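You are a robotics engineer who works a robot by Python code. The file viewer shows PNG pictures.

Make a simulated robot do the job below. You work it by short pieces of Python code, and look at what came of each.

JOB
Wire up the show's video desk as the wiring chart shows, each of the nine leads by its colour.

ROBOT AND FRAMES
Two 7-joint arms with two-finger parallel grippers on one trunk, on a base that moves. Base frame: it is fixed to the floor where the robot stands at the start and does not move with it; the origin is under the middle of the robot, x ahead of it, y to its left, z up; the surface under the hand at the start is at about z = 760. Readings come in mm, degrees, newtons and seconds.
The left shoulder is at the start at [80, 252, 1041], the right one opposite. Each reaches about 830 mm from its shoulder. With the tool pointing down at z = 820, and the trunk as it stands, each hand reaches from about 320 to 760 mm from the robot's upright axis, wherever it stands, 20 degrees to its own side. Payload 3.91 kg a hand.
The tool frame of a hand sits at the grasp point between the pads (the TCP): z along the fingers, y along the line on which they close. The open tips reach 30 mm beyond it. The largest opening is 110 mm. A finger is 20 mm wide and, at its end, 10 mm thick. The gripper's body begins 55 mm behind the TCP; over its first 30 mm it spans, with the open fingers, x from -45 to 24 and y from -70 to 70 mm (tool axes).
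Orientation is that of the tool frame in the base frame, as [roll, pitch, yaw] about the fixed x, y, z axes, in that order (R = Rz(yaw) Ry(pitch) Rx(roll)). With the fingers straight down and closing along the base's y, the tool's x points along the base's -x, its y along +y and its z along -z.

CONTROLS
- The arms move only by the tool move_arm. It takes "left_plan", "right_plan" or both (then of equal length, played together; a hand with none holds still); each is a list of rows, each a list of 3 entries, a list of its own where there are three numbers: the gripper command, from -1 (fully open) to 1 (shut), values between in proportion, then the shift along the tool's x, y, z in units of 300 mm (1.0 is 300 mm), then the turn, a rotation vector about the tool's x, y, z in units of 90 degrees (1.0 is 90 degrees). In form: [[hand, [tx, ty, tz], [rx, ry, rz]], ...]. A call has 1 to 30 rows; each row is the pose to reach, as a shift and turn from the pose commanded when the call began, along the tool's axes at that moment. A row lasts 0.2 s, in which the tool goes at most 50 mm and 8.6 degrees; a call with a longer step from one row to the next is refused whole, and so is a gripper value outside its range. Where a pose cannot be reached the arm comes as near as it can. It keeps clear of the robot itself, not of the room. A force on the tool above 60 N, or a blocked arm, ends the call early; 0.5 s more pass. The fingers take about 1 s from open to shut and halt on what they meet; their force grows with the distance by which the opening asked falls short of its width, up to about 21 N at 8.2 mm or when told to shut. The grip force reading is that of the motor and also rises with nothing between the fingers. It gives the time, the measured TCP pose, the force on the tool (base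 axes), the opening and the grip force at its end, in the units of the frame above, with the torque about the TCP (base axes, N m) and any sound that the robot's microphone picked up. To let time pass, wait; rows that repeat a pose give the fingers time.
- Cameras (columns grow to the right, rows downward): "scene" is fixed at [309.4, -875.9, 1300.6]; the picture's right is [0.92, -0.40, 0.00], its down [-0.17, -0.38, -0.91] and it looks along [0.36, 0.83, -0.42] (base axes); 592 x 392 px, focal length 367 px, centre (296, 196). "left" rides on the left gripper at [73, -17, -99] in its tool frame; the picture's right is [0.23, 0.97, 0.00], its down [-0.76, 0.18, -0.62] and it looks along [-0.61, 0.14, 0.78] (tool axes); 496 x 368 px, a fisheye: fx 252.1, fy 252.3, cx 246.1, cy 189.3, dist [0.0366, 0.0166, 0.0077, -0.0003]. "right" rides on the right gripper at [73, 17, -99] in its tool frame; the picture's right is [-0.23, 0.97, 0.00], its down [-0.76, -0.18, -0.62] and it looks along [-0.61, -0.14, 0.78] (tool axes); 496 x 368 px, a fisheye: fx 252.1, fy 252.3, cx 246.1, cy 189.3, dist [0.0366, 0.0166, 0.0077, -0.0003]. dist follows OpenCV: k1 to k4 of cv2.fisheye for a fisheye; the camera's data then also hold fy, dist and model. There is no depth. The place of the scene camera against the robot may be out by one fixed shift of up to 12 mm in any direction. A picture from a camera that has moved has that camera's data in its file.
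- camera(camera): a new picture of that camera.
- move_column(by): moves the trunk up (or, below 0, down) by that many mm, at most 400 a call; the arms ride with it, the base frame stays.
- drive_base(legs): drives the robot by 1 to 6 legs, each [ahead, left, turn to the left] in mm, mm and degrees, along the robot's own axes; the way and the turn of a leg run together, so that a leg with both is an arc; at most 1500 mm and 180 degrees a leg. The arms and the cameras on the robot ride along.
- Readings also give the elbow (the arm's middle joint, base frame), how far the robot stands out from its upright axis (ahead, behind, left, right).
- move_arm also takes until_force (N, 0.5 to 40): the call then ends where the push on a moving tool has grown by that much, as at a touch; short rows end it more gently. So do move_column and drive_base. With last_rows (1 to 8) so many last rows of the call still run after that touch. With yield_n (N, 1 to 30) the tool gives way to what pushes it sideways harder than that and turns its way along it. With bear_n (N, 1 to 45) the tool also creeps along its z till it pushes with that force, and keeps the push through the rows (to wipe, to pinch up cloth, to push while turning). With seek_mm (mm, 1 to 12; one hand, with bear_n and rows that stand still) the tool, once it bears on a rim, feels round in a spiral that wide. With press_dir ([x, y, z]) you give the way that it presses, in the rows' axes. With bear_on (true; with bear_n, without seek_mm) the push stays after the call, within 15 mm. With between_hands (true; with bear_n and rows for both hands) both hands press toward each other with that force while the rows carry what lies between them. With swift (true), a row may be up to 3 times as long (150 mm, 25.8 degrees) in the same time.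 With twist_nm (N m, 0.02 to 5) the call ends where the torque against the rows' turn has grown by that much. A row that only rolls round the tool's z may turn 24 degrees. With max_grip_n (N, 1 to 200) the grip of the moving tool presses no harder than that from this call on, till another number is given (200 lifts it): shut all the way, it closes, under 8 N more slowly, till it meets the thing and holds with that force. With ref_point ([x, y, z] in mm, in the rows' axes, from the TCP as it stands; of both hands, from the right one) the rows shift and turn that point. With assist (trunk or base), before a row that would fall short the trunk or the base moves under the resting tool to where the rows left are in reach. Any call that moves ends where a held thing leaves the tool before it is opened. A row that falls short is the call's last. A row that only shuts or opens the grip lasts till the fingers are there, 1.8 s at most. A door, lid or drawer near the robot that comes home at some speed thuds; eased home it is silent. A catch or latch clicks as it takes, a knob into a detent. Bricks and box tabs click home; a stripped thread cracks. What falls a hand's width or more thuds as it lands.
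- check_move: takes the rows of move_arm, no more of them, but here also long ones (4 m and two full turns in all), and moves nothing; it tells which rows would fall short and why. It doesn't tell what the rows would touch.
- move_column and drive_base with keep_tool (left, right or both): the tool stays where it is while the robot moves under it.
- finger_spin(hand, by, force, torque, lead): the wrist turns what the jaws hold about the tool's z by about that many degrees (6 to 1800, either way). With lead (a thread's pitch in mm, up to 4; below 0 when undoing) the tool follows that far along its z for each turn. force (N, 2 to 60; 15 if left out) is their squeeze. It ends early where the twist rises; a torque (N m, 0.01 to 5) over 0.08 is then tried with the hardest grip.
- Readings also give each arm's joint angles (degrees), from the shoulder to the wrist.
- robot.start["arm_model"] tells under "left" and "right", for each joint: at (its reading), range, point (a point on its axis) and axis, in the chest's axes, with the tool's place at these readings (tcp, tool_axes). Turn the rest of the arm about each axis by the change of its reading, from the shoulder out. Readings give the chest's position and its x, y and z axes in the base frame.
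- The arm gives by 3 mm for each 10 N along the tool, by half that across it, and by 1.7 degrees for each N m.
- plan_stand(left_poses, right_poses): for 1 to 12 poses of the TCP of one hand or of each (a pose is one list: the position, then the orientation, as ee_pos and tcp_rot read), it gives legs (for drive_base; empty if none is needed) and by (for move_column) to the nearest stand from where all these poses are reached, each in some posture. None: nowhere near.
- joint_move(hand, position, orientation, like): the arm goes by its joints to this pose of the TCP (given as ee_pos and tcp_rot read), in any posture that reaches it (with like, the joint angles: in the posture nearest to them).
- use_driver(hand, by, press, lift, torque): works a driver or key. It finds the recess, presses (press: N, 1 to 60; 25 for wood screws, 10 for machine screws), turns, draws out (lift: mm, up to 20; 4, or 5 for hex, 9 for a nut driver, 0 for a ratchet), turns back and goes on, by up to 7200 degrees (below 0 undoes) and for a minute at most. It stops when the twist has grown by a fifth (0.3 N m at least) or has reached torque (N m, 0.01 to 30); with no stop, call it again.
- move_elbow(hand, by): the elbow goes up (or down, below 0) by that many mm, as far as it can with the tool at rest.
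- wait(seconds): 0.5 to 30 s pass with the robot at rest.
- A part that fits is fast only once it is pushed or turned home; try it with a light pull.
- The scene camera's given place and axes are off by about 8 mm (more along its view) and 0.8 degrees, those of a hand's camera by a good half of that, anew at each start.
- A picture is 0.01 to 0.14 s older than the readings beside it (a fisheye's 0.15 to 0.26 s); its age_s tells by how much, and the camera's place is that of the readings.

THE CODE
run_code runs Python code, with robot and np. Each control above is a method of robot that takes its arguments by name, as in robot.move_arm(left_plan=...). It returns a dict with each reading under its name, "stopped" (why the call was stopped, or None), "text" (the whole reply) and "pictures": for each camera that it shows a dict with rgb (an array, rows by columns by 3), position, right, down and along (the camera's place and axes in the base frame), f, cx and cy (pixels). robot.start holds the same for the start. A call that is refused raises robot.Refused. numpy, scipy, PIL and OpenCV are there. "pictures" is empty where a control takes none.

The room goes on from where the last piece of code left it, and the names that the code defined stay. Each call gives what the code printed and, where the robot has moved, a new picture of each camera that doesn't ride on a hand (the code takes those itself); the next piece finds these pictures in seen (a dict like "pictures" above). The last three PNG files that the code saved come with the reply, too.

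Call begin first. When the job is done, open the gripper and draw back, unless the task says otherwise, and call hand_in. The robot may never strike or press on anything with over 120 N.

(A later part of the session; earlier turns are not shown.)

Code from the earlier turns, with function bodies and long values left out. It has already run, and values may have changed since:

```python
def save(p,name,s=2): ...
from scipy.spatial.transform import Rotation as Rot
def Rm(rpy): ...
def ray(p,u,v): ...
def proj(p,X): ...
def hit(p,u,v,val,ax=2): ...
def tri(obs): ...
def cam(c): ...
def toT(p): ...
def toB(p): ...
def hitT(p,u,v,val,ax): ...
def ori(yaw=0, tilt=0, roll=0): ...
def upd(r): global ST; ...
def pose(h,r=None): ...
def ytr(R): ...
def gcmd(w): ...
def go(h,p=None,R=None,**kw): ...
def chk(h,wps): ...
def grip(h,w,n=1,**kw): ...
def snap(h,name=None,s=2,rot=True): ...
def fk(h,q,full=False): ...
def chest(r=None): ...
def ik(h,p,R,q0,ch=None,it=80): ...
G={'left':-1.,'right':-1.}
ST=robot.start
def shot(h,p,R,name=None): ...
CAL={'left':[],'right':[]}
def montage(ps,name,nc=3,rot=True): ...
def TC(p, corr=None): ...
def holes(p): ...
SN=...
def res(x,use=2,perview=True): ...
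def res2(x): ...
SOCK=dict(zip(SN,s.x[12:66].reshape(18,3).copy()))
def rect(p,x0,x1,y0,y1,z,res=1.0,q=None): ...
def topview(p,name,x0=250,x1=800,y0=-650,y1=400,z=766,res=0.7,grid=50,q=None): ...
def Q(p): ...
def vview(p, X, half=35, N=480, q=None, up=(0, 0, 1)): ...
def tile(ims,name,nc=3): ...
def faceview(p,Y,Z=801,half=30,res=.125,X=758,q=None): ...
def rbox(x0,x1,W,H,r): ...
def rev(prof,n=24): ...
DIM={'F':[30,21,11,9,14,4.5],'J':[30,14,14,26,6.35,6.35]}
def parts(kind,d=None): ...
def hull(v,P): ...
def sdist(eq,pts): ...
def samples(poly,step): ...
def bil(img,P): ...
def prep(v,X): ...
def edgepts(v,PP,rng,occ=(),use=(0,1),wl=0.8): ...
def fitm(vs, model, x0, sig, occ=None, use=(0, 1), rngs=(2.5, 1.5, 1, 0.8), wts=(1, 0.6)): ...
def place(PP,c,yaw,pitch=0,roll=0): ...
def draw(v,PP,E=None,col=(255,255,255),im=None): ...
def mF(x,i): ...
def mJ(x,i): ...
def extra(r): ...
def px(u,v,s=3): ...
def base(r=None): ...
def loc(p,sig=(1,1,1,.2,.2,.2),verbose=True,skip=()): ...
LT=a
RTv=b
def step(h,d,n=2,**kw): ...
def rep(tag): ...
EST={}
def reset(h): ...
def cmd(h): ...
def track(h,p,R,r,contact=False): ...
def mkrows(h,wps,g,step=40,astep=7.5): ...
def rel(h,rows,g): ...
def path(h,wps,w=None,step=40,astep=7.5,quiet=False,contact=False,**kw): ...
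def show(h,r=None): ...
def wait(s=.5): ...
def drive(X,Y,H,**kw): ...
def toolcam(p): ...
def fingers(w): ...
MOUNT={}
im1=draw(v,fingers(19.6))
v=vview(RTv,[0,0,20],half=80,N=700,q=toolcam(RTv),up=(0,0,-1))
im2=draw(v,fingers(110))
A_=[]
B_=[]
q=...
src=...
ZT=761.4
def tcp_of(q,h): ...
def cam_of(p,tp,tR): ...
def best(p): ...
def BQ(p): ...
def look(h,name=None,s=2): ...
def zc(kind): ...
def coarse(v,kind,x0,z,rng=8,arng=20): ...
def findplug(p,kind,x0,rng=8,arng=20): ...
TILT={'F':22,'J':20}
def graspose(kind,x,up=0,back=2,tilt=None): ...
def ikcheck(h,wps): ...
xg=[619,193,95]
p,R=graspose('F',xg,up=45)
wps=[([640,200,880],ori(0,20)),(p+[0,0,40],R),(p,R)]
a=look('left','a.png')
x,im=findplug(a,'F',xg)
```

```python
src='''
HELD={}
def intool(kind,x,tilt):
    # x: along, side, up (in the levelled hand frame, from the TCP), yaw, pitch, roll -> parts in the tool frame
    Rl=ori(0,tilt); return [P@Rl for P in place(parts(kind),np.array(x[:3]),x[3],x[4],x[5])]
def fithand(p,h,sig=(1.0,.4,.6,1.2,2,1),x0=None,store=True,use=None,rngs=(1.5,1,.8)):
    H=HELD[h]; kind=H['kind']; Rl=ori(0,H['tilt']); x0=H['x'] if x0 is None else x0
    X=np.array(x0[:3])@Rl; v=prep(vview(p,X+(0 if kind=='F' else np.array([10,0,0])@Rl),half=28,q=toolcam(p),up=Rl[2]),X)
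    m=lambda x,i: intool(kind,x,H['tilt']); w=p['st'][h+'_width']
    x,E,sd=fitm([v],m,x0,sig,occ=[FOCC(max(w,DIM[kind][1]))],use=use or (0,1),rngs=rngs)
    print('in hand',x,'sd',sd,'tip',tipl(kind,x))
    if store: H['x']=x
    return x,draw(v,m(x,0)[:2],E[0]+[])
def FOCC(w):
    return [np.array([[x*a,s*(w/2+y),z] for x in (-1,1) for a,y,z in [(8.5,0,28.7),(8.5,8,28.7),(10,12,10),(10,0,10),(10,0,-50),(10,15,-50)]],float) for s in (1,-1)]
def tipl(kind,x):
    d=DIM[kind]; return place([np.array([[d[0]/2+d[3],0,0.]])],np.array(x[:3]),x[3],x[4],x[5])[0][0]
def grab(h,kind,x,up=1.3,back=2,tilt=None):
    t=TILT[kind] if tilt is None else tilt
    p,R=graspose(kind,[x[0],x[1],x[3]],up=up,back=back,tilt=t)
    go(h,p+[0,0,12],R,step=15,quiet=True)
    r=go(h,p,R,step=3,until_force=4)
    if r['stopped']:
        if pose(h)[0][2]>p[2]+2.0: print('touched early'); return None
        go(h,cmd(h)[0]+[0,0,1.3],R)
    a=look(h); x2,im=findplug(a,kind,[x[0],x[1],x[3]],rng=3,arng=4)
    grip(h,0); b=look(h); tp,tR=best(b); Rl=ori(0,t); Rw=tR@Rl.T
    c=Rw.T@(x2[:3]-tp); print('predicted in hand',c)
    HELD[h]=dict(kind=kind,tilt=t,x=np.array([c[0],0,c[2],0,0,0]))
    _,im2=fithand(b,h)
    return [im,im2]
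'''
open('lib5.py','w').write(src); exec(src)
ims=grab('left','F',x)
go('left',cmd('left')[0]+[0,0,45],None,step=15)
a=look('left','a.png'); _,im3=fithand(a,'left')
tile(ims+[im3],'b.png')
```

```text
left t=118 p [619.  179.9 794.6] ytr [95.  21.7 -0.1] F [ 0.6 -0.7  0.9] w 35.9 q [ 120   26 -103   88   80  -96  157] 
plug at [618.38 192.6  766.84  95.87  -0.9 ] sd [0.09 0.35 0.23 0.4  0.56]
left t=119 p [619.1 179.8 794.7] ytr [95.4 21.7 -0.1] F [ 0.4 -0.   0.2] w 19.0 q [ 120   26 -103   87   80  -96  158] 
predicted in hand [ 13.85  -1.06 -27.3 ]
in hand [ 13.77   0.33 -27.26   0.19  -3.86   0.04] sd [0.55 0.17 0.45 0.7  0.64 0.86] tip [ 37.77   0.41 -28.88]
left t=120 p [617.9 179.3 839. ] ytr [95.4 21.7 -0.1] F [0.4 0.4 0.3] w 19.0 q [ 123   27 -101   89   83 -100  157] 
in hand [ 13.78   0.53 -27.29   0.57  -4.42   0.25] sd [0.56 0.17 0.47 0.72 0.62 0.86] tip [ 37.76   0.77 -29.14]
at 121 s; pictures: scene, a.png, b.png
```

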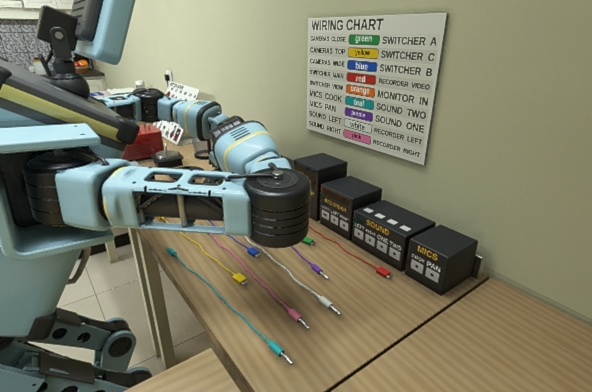

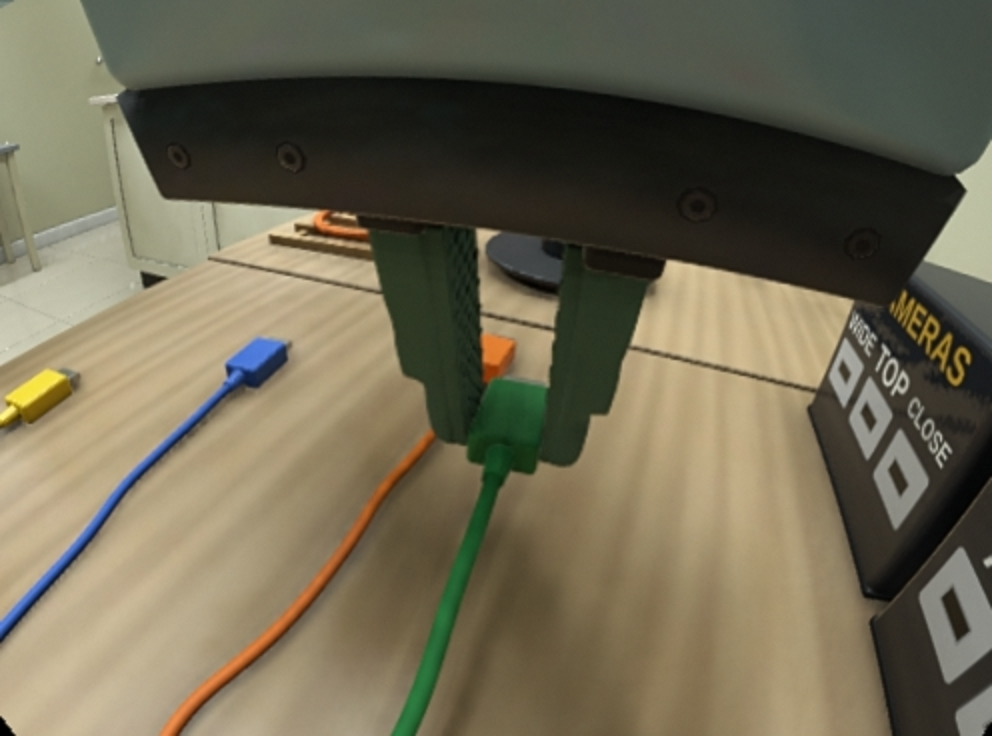

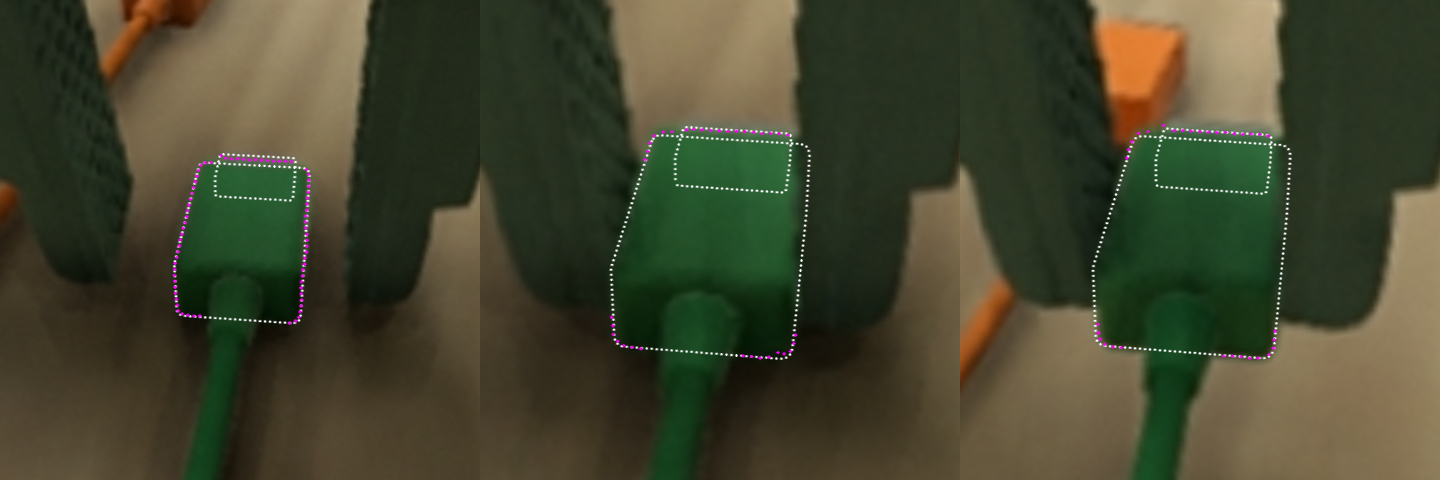

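```python
s_=open('lib2.py').read().replace("if j!=i: ok&=","if j!=i and not (i==0 and j==1): ok&="); i0=s_.index('def edgepts'); i1=s_.index('def fitm'); exec(s_[i0:i1])
HELD['left']['x']=np.array([13.85,0,-27.3,0,0,0])
_,im0=fithand(a,'left',use=(0,))
def inpose(h,sock,gap,dy=0,dz=0,level=True):
    H=HELD[h]; x=H['x']; Rl=ori(0,H['tilt'])
    Rp=Rot.from_euler('ZYX',[x[3],-x[4],x[5]],degrees=True).as_matrix() if level else np.eye(3)
    Rw=Rp.T; tip=tipl(H['kind'],x)
    return SOCK[sock]+[-gap,dy,dz]-Rw@tip, Rw@Rl
p,R=inpose('left','CLOSE',25,level=False)
wps=[([660,215,845],ori(45,22)),(p+[-10,0,10],R),(p,R)]
ikcheck('left',wps); path('left',wps,step=20,astep=6)
wps=[([620,-20,880],ori(50,25)),([660,70,845],ori(75,28))]
ikcheck('right',wps); path('right',wps)
a=look('left','a.png');b=snap('right','b.png')
_,im1=fithand(a,'left',use=(0,))
da=loc(a); db=loc(b)
tp,tR=tcp_of(Q(a),'left'); H=HELD['left']
PP=[P@tR.T+tp for P in intool('F',H['x'],22)]
v=vview(b,PP[0].mean(0),half=35); tile([im0,im1,draw(v,PP[:2])],'c.png')
```

```text
in hand [ 14.31   0.31 -27.18   0.08  -0.64   0.01] sd [0.56 0.17 0.44 0.71 0.73 0.81] tip [ 38.36   0.34 -27.44]
ik left worst 0.000 [ 125   43 -105   94   73  -64   57] elbow [ 410.  439. 1074.]
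left t=125 p [693.9 223.9 827.9] ytr [-0.3 22.   0.3] F [ 0.1 -0.3  0.1] w 18.9 q [ 123   43 -103   94   71  -65   57] 
ik right worst 0.000 [111   6 -84  70  85 -64 -13] elbow [ 472. -277. 1012.]
right t=128 p [660.   72.5 846.5] ytr [75.2 28.  -0.1] F [-0.9  0.   0.5] w 110.0 q [110   6 -82  70  83 -65 -13] 
in hand [ 14.46   0.39 -27.18   0.24   0.13  -0.14] sd [0.55 0.17 0.44 0.68 0.75 0.81] tip [ 38.51   0.49 -27.12]
loc ['C', 'B', 'A', 'WIDE'] rms 0.04 dcam [-0.87 -0.54  0.96  0.04  0.03  0.05] tool true-read [ 0.7  -0.74 -0.96]
loc ['VIEW', 'MAIN', 'A', 'CLOSE', 'TOP'] rms 0.04 dcam [-1.2   1.39 -0.3  -0.09  0.11 -0.21] tool true-read [ 1.18 -0.18  1.46]
at 129 s; pictures: scene, a.png, b.png, c.png
```

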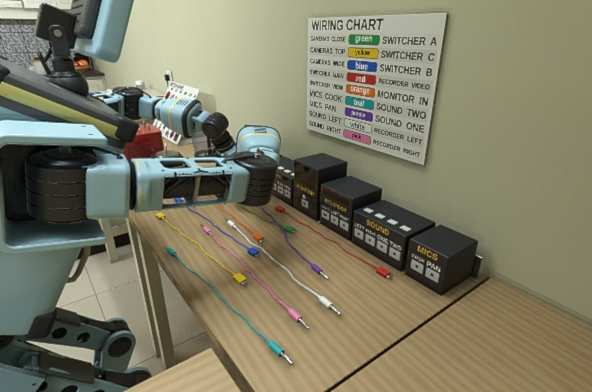

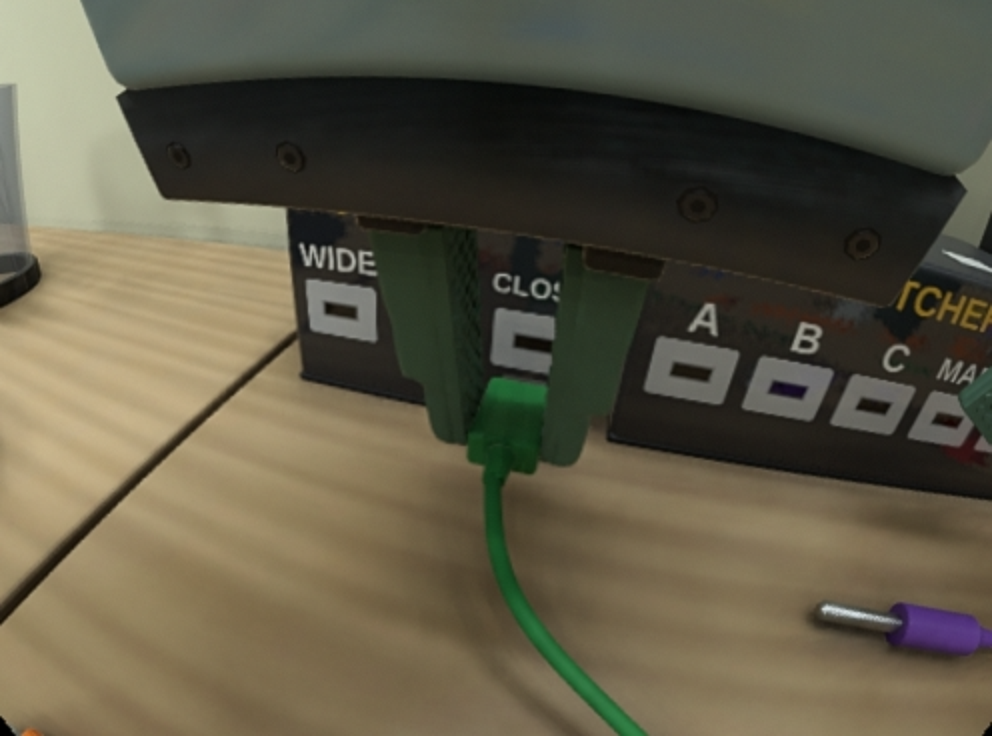

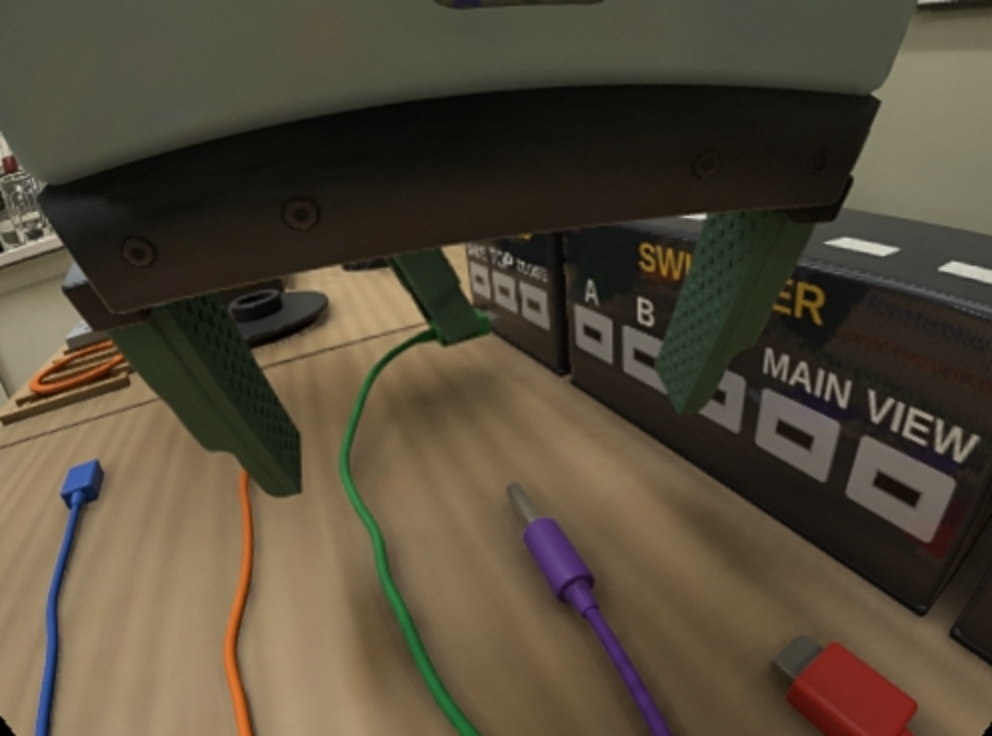

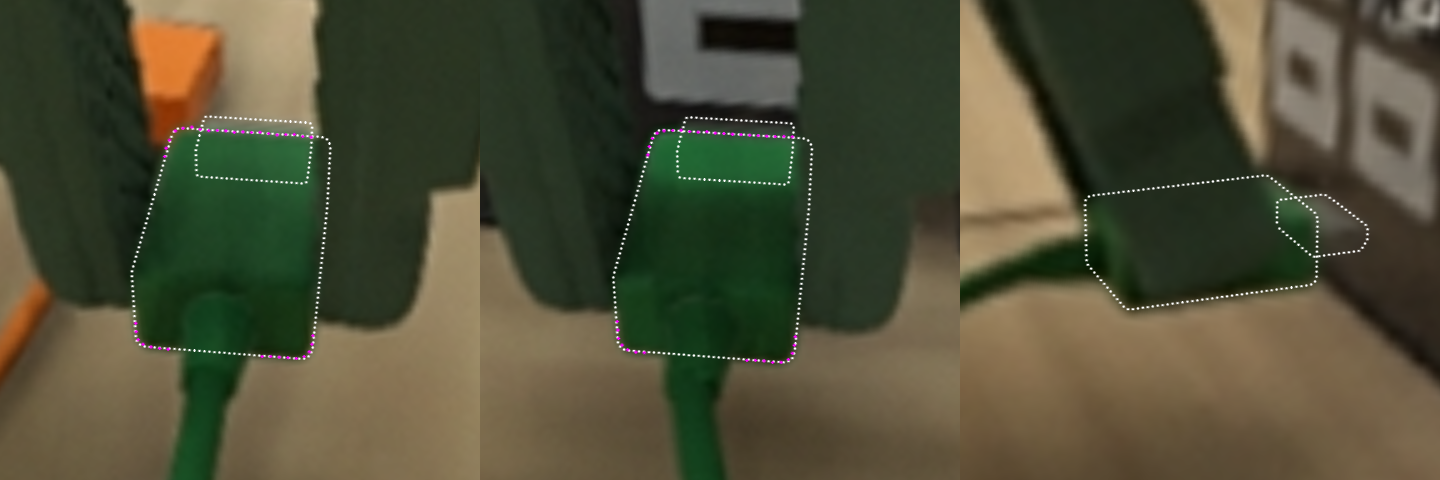

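```python
def tipw(h,tp,tR):
    H=HELD[h]; return tp+tR@(tipl(H['kind'],H['x'])@ori(0,H['tilt']))
def where(h,sock,name=None,refit=False):
    a=look(h,name); loc(a,verbose=False); tp,tR=tcp_of(Q(a),h); im=None
    if refit: _,im=fithand(a,h,use=(0,))
    e=tipw(h,tp,tR)-SOCK[sock]; er=tipw(h,*best(a))-SOCK[sock]; ec=tipw(h,*cmd(h))-SOCK[sock]
    print('tip-socket seen',e,'read',er,'cmd',ec,'F',np.round(toT(ST[h+'_mean force']),1),'w',ST[h+'_width']); a['e']=e;a['er']=er;a['ec']=ec;a['im']=im
    return a
go('right',[620,-20,880],ori(50,25))
p,R=inpose('left','CLOSE',5); go('left',p,R,step=8)
a=where('left','CLOSE')
p,R=inpose('left','CLOSE',-12); r=go('left',p,R,step=1.0,until_force=5,contact=True)
a=where('left','CLOSE','a.png',True); tile([a['im']],'b.png',1)
```

```text
right t=130 p [620.4 -21.1 882.7] ytr [49.9 25.4 -0.1] F [-0.3  0.4 -0.2] w 110.0 q [116  23 -85  99  74 -70  27] 
left t=131 p [715.1 226.3 827.4] ytr [-0.2 22.   0. ] F [-1.  -0.6 -0.3] w 18.9 q [ 122   40 -102   88   73  -64   53] 
tip-socket seen [-4.73 -0.29 -0.88] read [-4.06  0.39 -0.38] cmd [-4.79  0.07 -0.09] F [ 0. -0.  0.] w 18.9
left t=134 p [720.9 226.1 827.7] ytr [-0.1 21.6  0.2] F [-0.3  0.5 -0.4] w 18.9 q [ 122   39 -102   85   74  -64   52] STOP:stopped in row 11 (left hand): the force on the tool changed by as much as was asked; the 
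in hand [ 14.22   0.38 -27.03   0.12   0.81  -0.49] sd [0.56 0.17 0.44 0.7  0.75 0.8 ] tip [ 38.27   0.43 -26.69]
tip-socket seen [2.51 0.16 0.83] read [2.08 0.55 0.93] cmd [ 1.46  0.17 -0.  ] F [-0.6  0.5  0. ] w 18.9
at 135 s; pictures: scene, a.png, b.png
```

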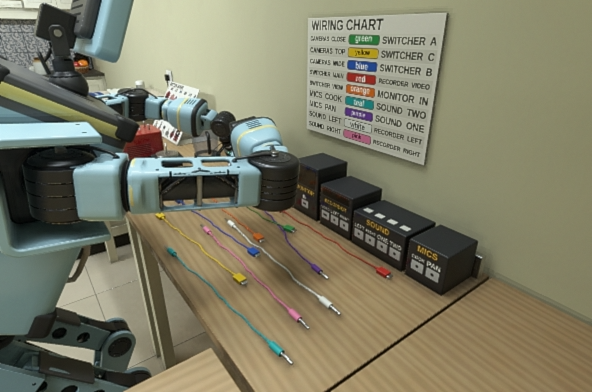

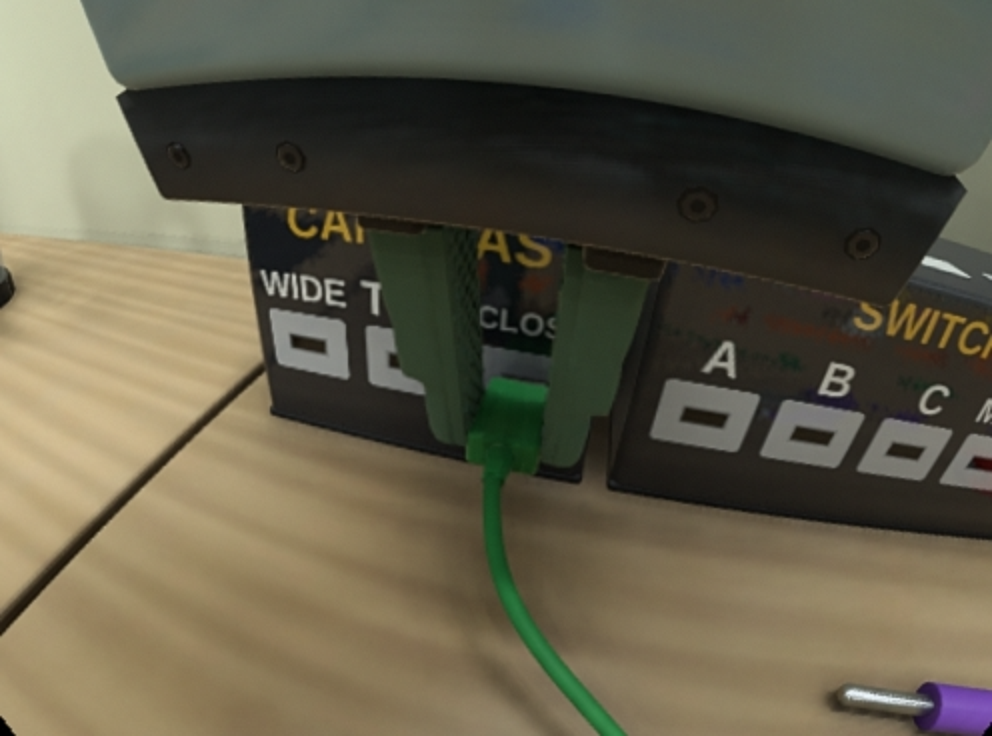

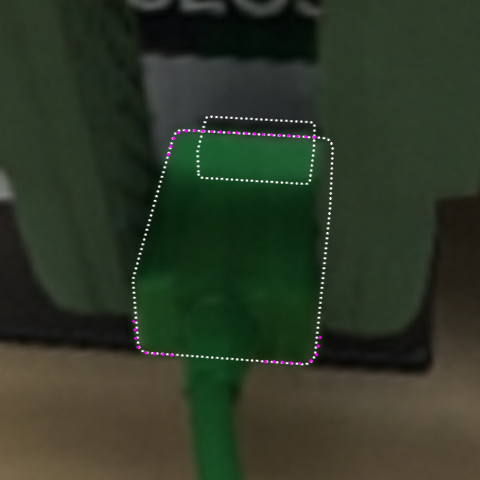

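```python
def hole_dev(p):
    q=Q(p); out=[]
    for o in holes(p):
        X=hit(q,o[0],o[1],758,0); n=min(SN,key=lambda n:np.linalg.norm(SOCK[n]-X)); X=hit(q,o[0],o[1],SOCK[n][0],0); out.append((n,np.round((X-SOCK[n])[1:],2).tolist()))
    print(out)
hole_dev(a)
for g in (-4,-6,-8,-10):
    p,R=inpose('left','CLOSE',g); r=go('left',p,cmd('left')[1],step=1.0,contact=True,quiet=True)
    a=where('left','CLOSE')
    if abs(toT(ST['left_mean force'])[0])>16: break
a=where('left','CLOSE','a.png',True); hole_dev(a); tile([a['im']],'b.png',1)
```

```text
[('C', [-0.03, -0.01]), ('B', [0.03, 0.01]), ('A', [0.0, -0.01]), ('WIDE', [-0.0, 0.0]), ('A', [0.26, 22.9])]
tip-socket seen [ 3.15 -0.06  0.85] read [ 3.16 -0.01  1.27] cmd [ 4.19 -0.13  0.27] F [-6.   1.4  0.8] w 18.9
tip-socket seen [ 3.63 -0.13  0.8 ] read [4.28 0.23 1.43] cmd [ 6.19 -0.13  0.27] F [-7.4  1.4  0.5] w 18.9
tip-socket seen [ 4.58 -0.28  0.8 ] read [3.6  0.84 0.83] cmd [ 8.19 -0.13  0.27] F [-10.3   0.4   1.2] w 18.9
   >> heard: snap
tip-socket seen [ 7.61 -0.3   0.8 ] read [ 7.04 -0.24  1.33] cmd [10.19 -0.13  0.27] F [-8.9  0.8  2.5] w 18.9
in hand [ 13.89   0.32 -27.04  -0.24   1.    -0.64] sd [0.55 0.16 0.44 0.67 0.79 0.81] tip [ 37.94   0.22 -26.62]
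tip-socket seen [ 7.3  -0.52  0.87] read [ 6.79 -0.49  1.44] cmd [ 9.87 -0.35  0.34] F [-9.   0.4  1.9] w 18.9
[('C', [-0.02, 0.0]), ('B', [0.02, -0.0]), ('A', [0.0, 0.0]), ('A', [0.18, 22.9]), ('WIDE', [-0.0, -0.0])]
at 140 s; pictures: scene, a.png, b.png
```

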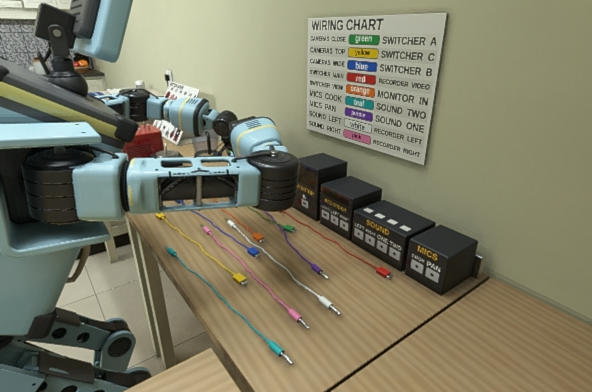

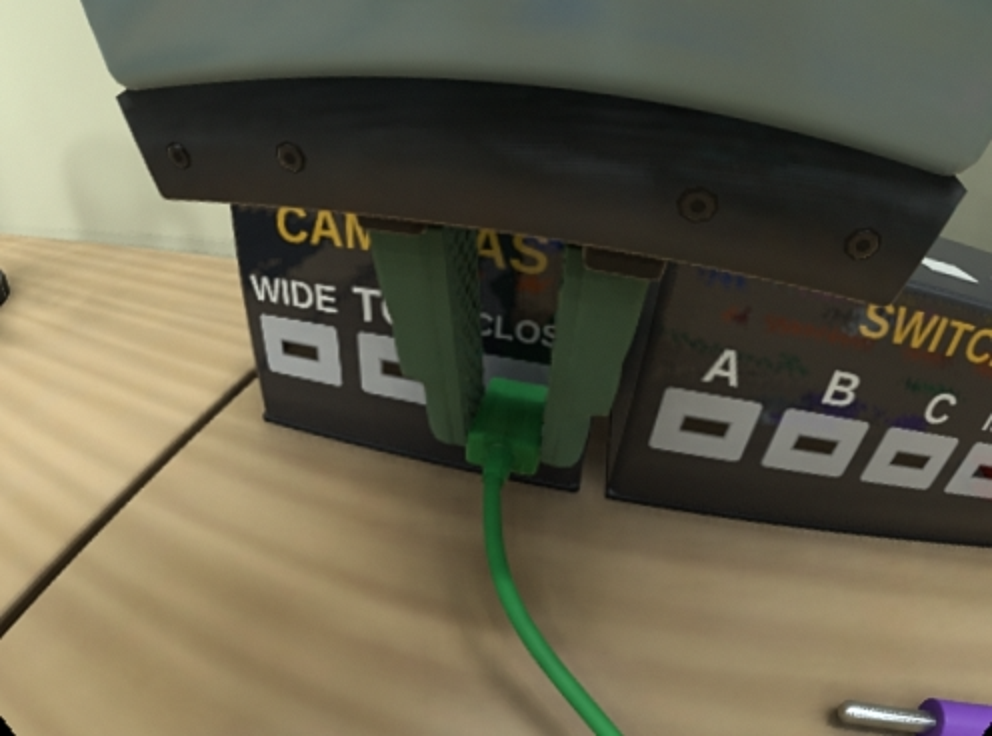

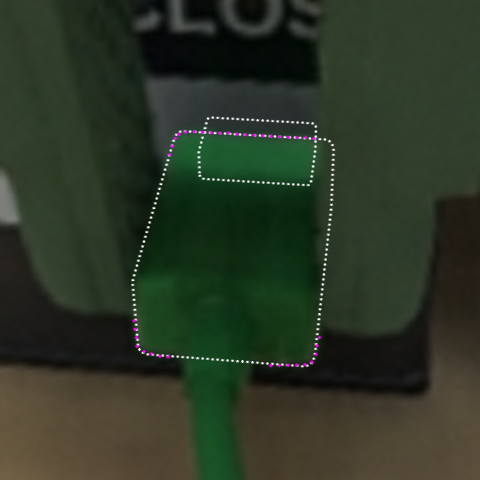

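```python
for g in (1.5,1.5,1.5,1.5):
    go('left',cmd('left')[0]+[g,0,0],None,step=1.0,contact=True,quiet=True)
    a=where('left','CLOSE')
    if abs(toT(ST['left_mean force'])[0])>17: break
a=where('left','CLOSE','a.png',True); hole_dev(a); tile([a['im']],'b.png',1)
```

```text
tip-socket seen [ 8.41 -0.5   0.85] read [ 8.73 -0.87  0.62] cmd [11.37 -0.35  0.34] F [-8.6  0.3  0.3] w 18.9
tip-socket seen [ 8.62 -0.51  0.86] read [ 8.79 -1.08  0.68] cmd [12.87 -0.35  0.34] F [-11.6   1.1   0.9] w 18.9
tip-socket seen [ 8.83 -0.99  1.23] read [ 9.8  -1.61  1.51] cmd [14.37 -0.35  0.34] F [-14.2  -0.4   2.7] w 18.9
tip-socket seen [ 8.84 -0.99  1.2 ] read [10.1  -2.    1.14] cmd [15.87 -0.35  0.34] F [-19.9   1.    3.3] w 18.9
in hand [ 13.71   0.31 -26.97  -0.3    1.21  -0.84] sd [0.55 0.16 0.44 0.65 0.78 0.81] tip [ 37.76   0.18 -26.46]
tip-socket seen [ 8.67 -1.03  1.37] read [ 9.96 -2.07  1.3 ] cmd [15.69 -0.38  0.5 ] F [-19.8   0.6   3.4] w 18.9
[('C', [-0.02, 0.03]), ('B', [0.02, 0.01]), ('A', [0.01, -0.05]), ('A', [0.25, 22.99]), ('WIDE', [-0.02, 0.02])]
at 145 s; pictures: scene, a.png, b.png
```

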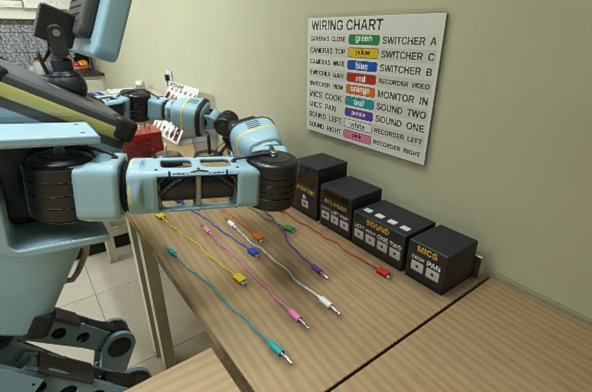

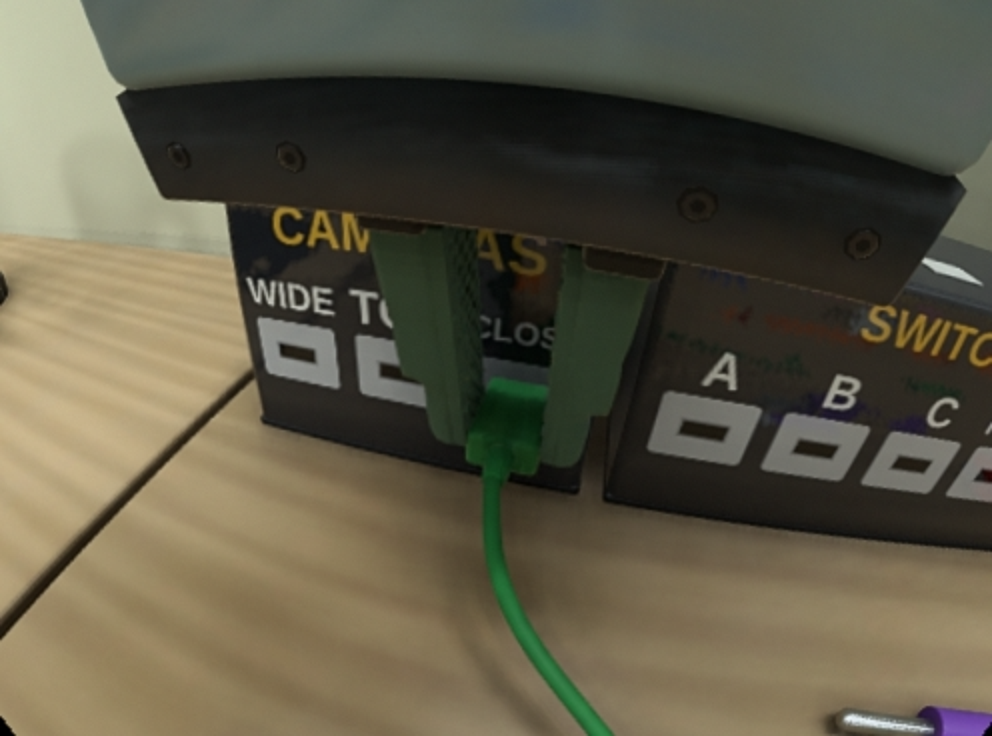

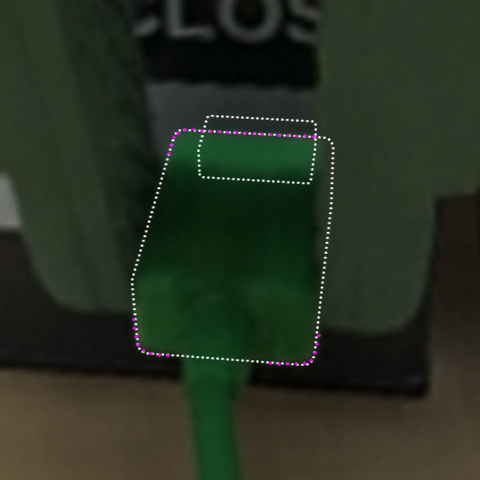

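```python
def release(h,w=None):
    kind=HELD[h]['kind']; w=w or (28 if kind=='F' else 24)
    F=-toT(ST[h+'_mean force'])[0]
    go(h,cmd(h)[0]-[max(0,(F-3)*.3),0,0],None,step=2,contact=True,quiet=True); wait(); show(h)
    G[h]=gcmd(w); r=upd(robot.move_arm(**{h+'_plan':[[G[h],[0,0,0],[0,0,0]]]*3})); extra(r)
    p=cmd(h)[0]; path(h,[(p+[-6,0,16],None),(p+[-25,0,50],None)],step=8,until_force=8)
def seated(p,sock,kind,half=30):
    q=Q(p); L=DIM[kind][0]; c=SOCK[sock]-[L/2,0,0]; v=prep(vview(p,c,half=half,q=q),c); tp,tR=tcp_of(q,p['hand'])
    PP=parts(kind); d=L/2+DIM[kind][3]*.5
    def m(x,i):
        # pivot about the mouth
        return place([P-[L/2+x[0],0,0] for P in PP],SOCK[sock]+[0,x[1],x[2]],x[3],x[4],x[5])
    x,E,sd=fitm([v],m,[.3,0,0,0,0,0],[3,.4,.3,2,2,2],occ=[[F@tR.T+tp for F in FOCC(p['st'][p['hand']+'_width'])]],use=(0,),rngs=(2,1,.8))
    print(sock,'gap %.1f'%x[0],x[1:],'sd',sd[0].round(2)); return draw(v,m(x,0)[:1],E[0])
release('left')
a=look('left','a.png'); loc(a); im=seated(a,'CLOSE','F')
go('right',[560,-130,900],ori(0,10))
b=look('right'); topview(b,'b.png',450,780,-400,150,res=.5)
tile([im],'c.png',1)
```

```text
left t=146 p [730.3 223.7 829.3] ytr [ 0.1 21.2  0.2] F [-6.5 -0.4 -0.2] w 18.9 q [ 121   38 -101   82   75  -65   50] 
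left t=150 p [708.  226.9 878. ] ytr [-0.4 21.9  0.5] F [ 0.2 -0.3  0.1] w 27.9 q [126  42 -98  91  75 -70  52] 
loc ['VIEW', 'MAIN', 'C', 'B', 'A', 'TOP', 'WIDE'] rms 0.14 dcam [-1.33  0.05 -0.99 -0.03  0.21 -0.03] tool true-read [-0.6  -0.99  0.65]
CLOSE gap -0.5 [-0.6   0.06  0.23 -0.64 -1.49] sd 0.4
right t=152 p [ 560.3 -130.   901.9] ytr [ 0.  10.2  0.1] F [-0.4  0.2 -0.4] w 110.0 q [118  33 -84 112  79 -93  78]
at 153 s; pictures: scene, a.png, b.png, c.png
```

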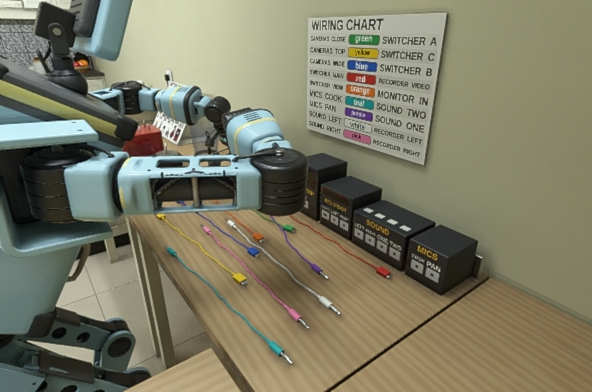

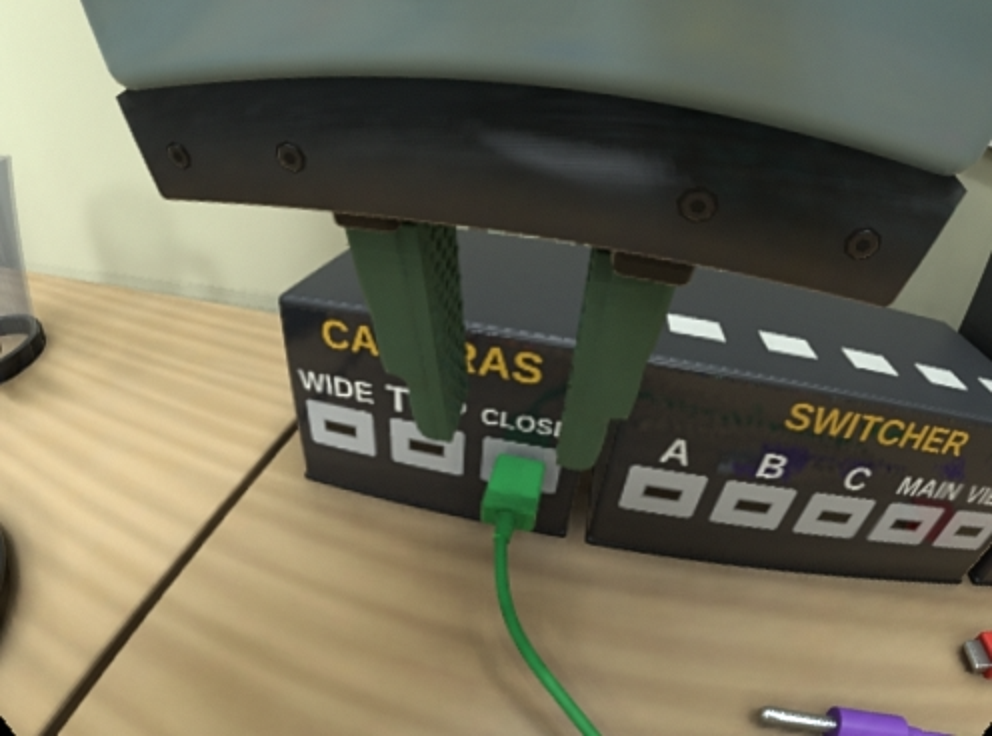

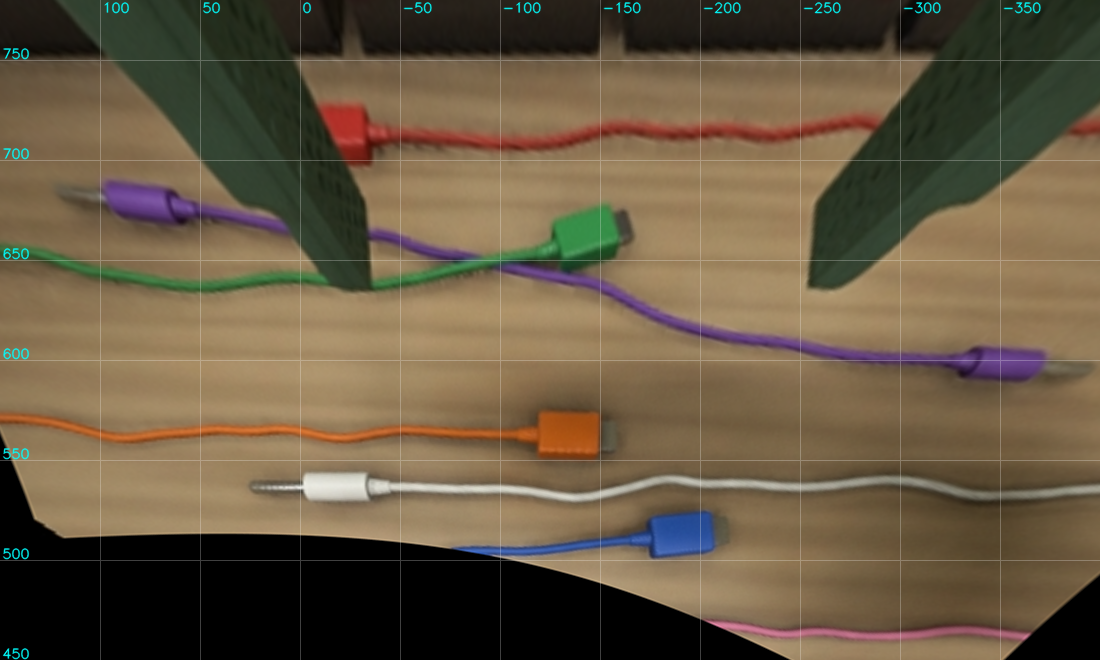

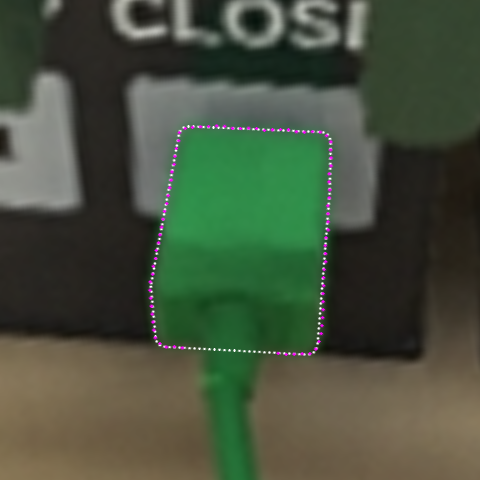

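```python
def hover(h,kind,xg,via=(),w=None,up=45,tilt=None,rng=8,arng=20):
    p,R=graspose(kind,xg,up=up,tilt=tilt)
    wps=list(via)+[(p+[0,0,35],R),(p,R)]
    if ikcheck(h,wps)>0.02: print('IK doubtful'); chk(h,wps); return None,None
    path(h,wps,w=w or (34 if kind=='F' else 28))
    a=look(h,'a.png'); x,im=findplug(a,kind,xg,rng,arng); tile([im],'b.png',1); return x,a
PARK={'right':([500,-330,960],ori(0,20)),'left':([500,300,960],ori(0,20))}
go('right',*PARK['right'])
x,a=hover('left','F',[662,-143,-75],via=[([650,200,890],ori(0,22)),([640,0,890],ori(-40,22))],w=28)
topview(a,'c.png',590,730,-230,-60,z=764,res=.25,grid=20,q=BQ(a));
```

```text
right t=154 p [ 500.6 -330.3  960.4] ytr [ 0.1 20.   0.2] F [0.5 0.1 0.4] w 110.0 q [119  74 -74 134  82 -90  59] 
ik left worst 0.000 [116  -1 -93  61  92 -63 -14] elbow [ 473.  196. 1044.]
left t=158 p [ 658.5 -131.5  840. ] ytr [-75.   22.1  -0.1] F [ 0.2 -0.7  0.3] w 27.9 q [115  -1 -91  61  90 -64 -14] 
plug at [ 661.07 -143.02  767.06  -72.13   -0.33] sd [0.1  0.21 0.23 0.35 0.49]
at 158 s; pictures: scene, a.png, b.png, c.png
```

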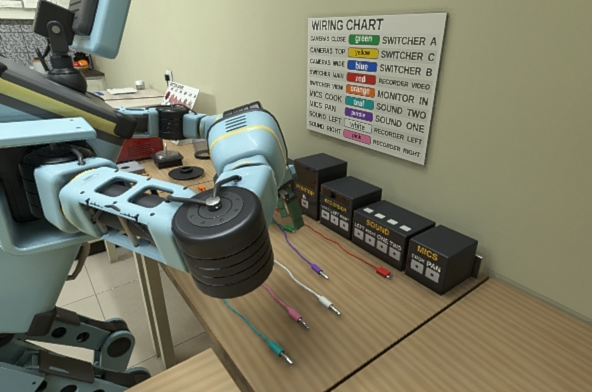

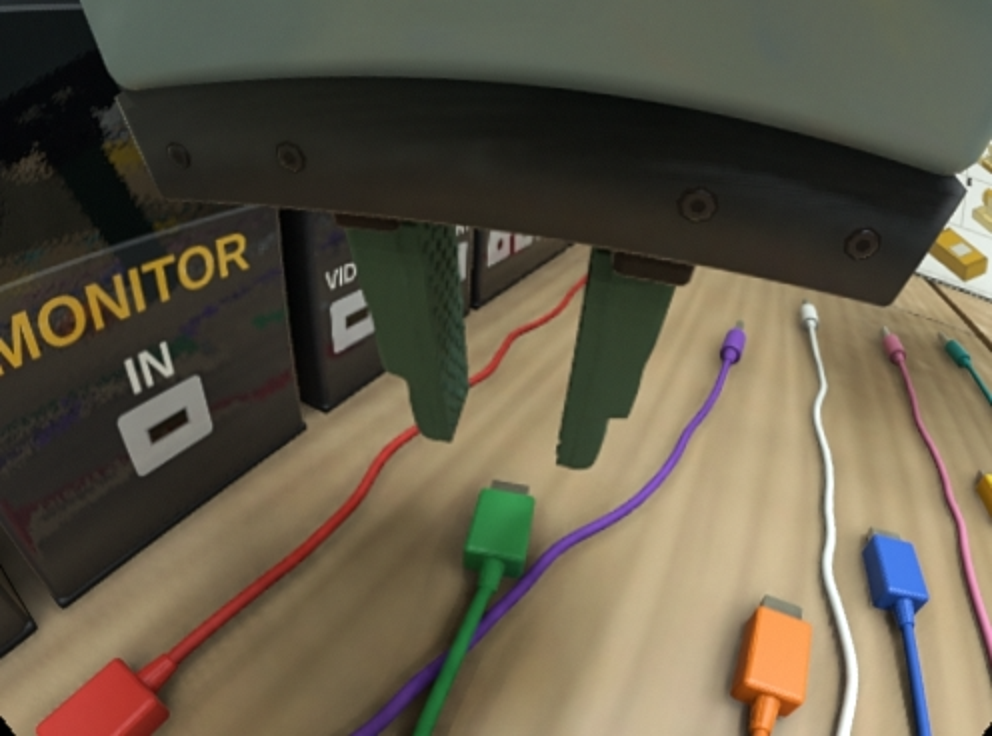

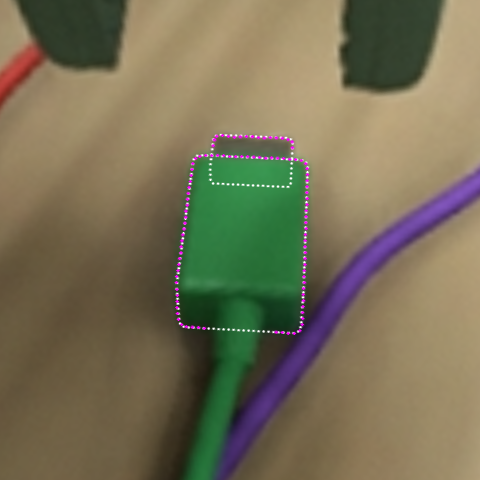

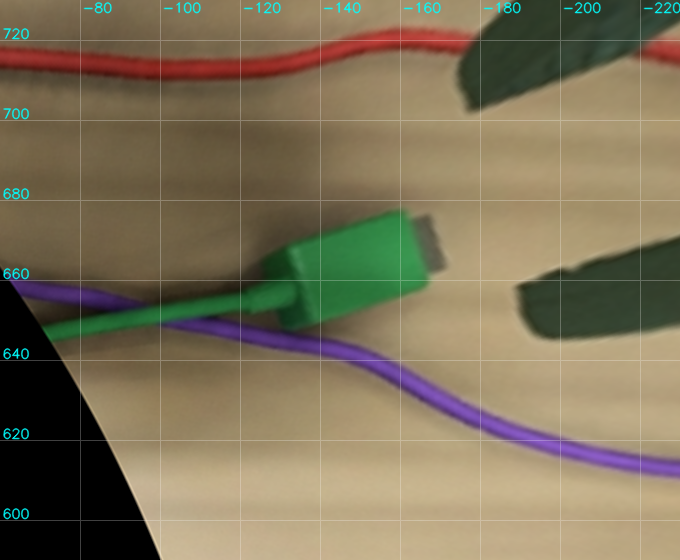

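```python
def grab(h,kind,x,up=1.0,back=2,tilt=None,slide=0,side=0):
    t=TILT[kind] if tilt is None else tilt
    p,R=graspose(kind,[x[0],x[1],x[3]],up=up,back=back,tilt=t); ax=np.array([np.cos(np.radians(x[3])),np.sin(np.radians(x[3])),0]); sd=np.array([-ax[1],ax[0],0])
    p1=p+ax*slide+sd*side
    go(h,p1+[0,0,15],R,step=15,quiet=True)
    r=go(h,p1,R,step=3,until_force=4)
    if r['stopped']:
        if pose(h)[0][2]>p[2]+2.2: print('touched early'); return None
        go(h,p1+[0,0,.8],R)
    if slide or side: go(h,p+[0,0,.8 if r['stopped'] else 0],R,step=3)
    a=look(h); x2,im=findplug(a,kind,[x[0],x[1],x[3]],rng=3,arng=4)
    grip(h,0); b=look(h); tp,tR=best(b); Rl=ori(0,t); Rw=tR@Rl.T
    c=Rw.T@(x2[:3]-tp); print('predicted in hand',c)
    HELD[h]=dict(kind=kind,tilt=t,x=np.array([c[0],0.3 if h=='left' else 0,c[2],0,0,0]))
    _,im2=fithand(b,h,use=(0,))
    return [im,im2]
def lift(h,dz=45,ims=None):
    go(h,cmd(h)[0]+[0,0,dz],None,step=12)
    a=look(h,'a.png'); _,im3=fithand(a,h,use=(0,)); tile((ims or [])+[im3],'b.png'); return a
ims=grab('left','F',x,slide=22)
if ims: lift('left',45,ims)
```

```text
left t=160 p [ 664.5 -152.2  793.7] ytr [-72.3  22.1  -0.1] F [ 0.4  0.2 -0.4] w 27.9 q [111  -7 -94  52  89 -60 -14] 
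left t=162 p [ 658.7 -130.3  792.5] ytr [-71.8  22.1  -0.1] F [-1.1  0.2  0.1] w 27.9 q [111  -2 -94  60  88 -60 -11] 
plug at [ 660.56 -142.14  767.01  -68.74   -0.1 ] sd [0.17 0.32 0.23 0.7  0.69]
left t=163 p [ 656.4 -129.3  793.4] ytr [-71.8  22.   -0.2] F [-0.1 -0.   0.2] w 19.2 q [111  -2 -94  60  87 -60 -10] 
predicted in hand [ 13.19  -0.54 -26.05]
in hand [ 14.59   0.36 -25.46   0.15  -1.    -0.07] sd [0.63 0.29 0.51 1.   1.91 0.91] tip [ 38.64   0.42 -25.88]
left t=165 p [ 657.5 -132.   839.2] ytr [-71.7  22.   -0.1] F [ 0.6  0.9 -0.1] w 18.7 q [116  -1 -93  63  90 -63  -9] 
in hand [ 14.78   0.45 -25.29   0.27  -0.53  -0.02] sd [0.63 0.27 0.47 0.99 1.26 0.97] tip [ 38.83   0.57 -25.51]
at 166 s; pictures: scene, a.png, b.png
```

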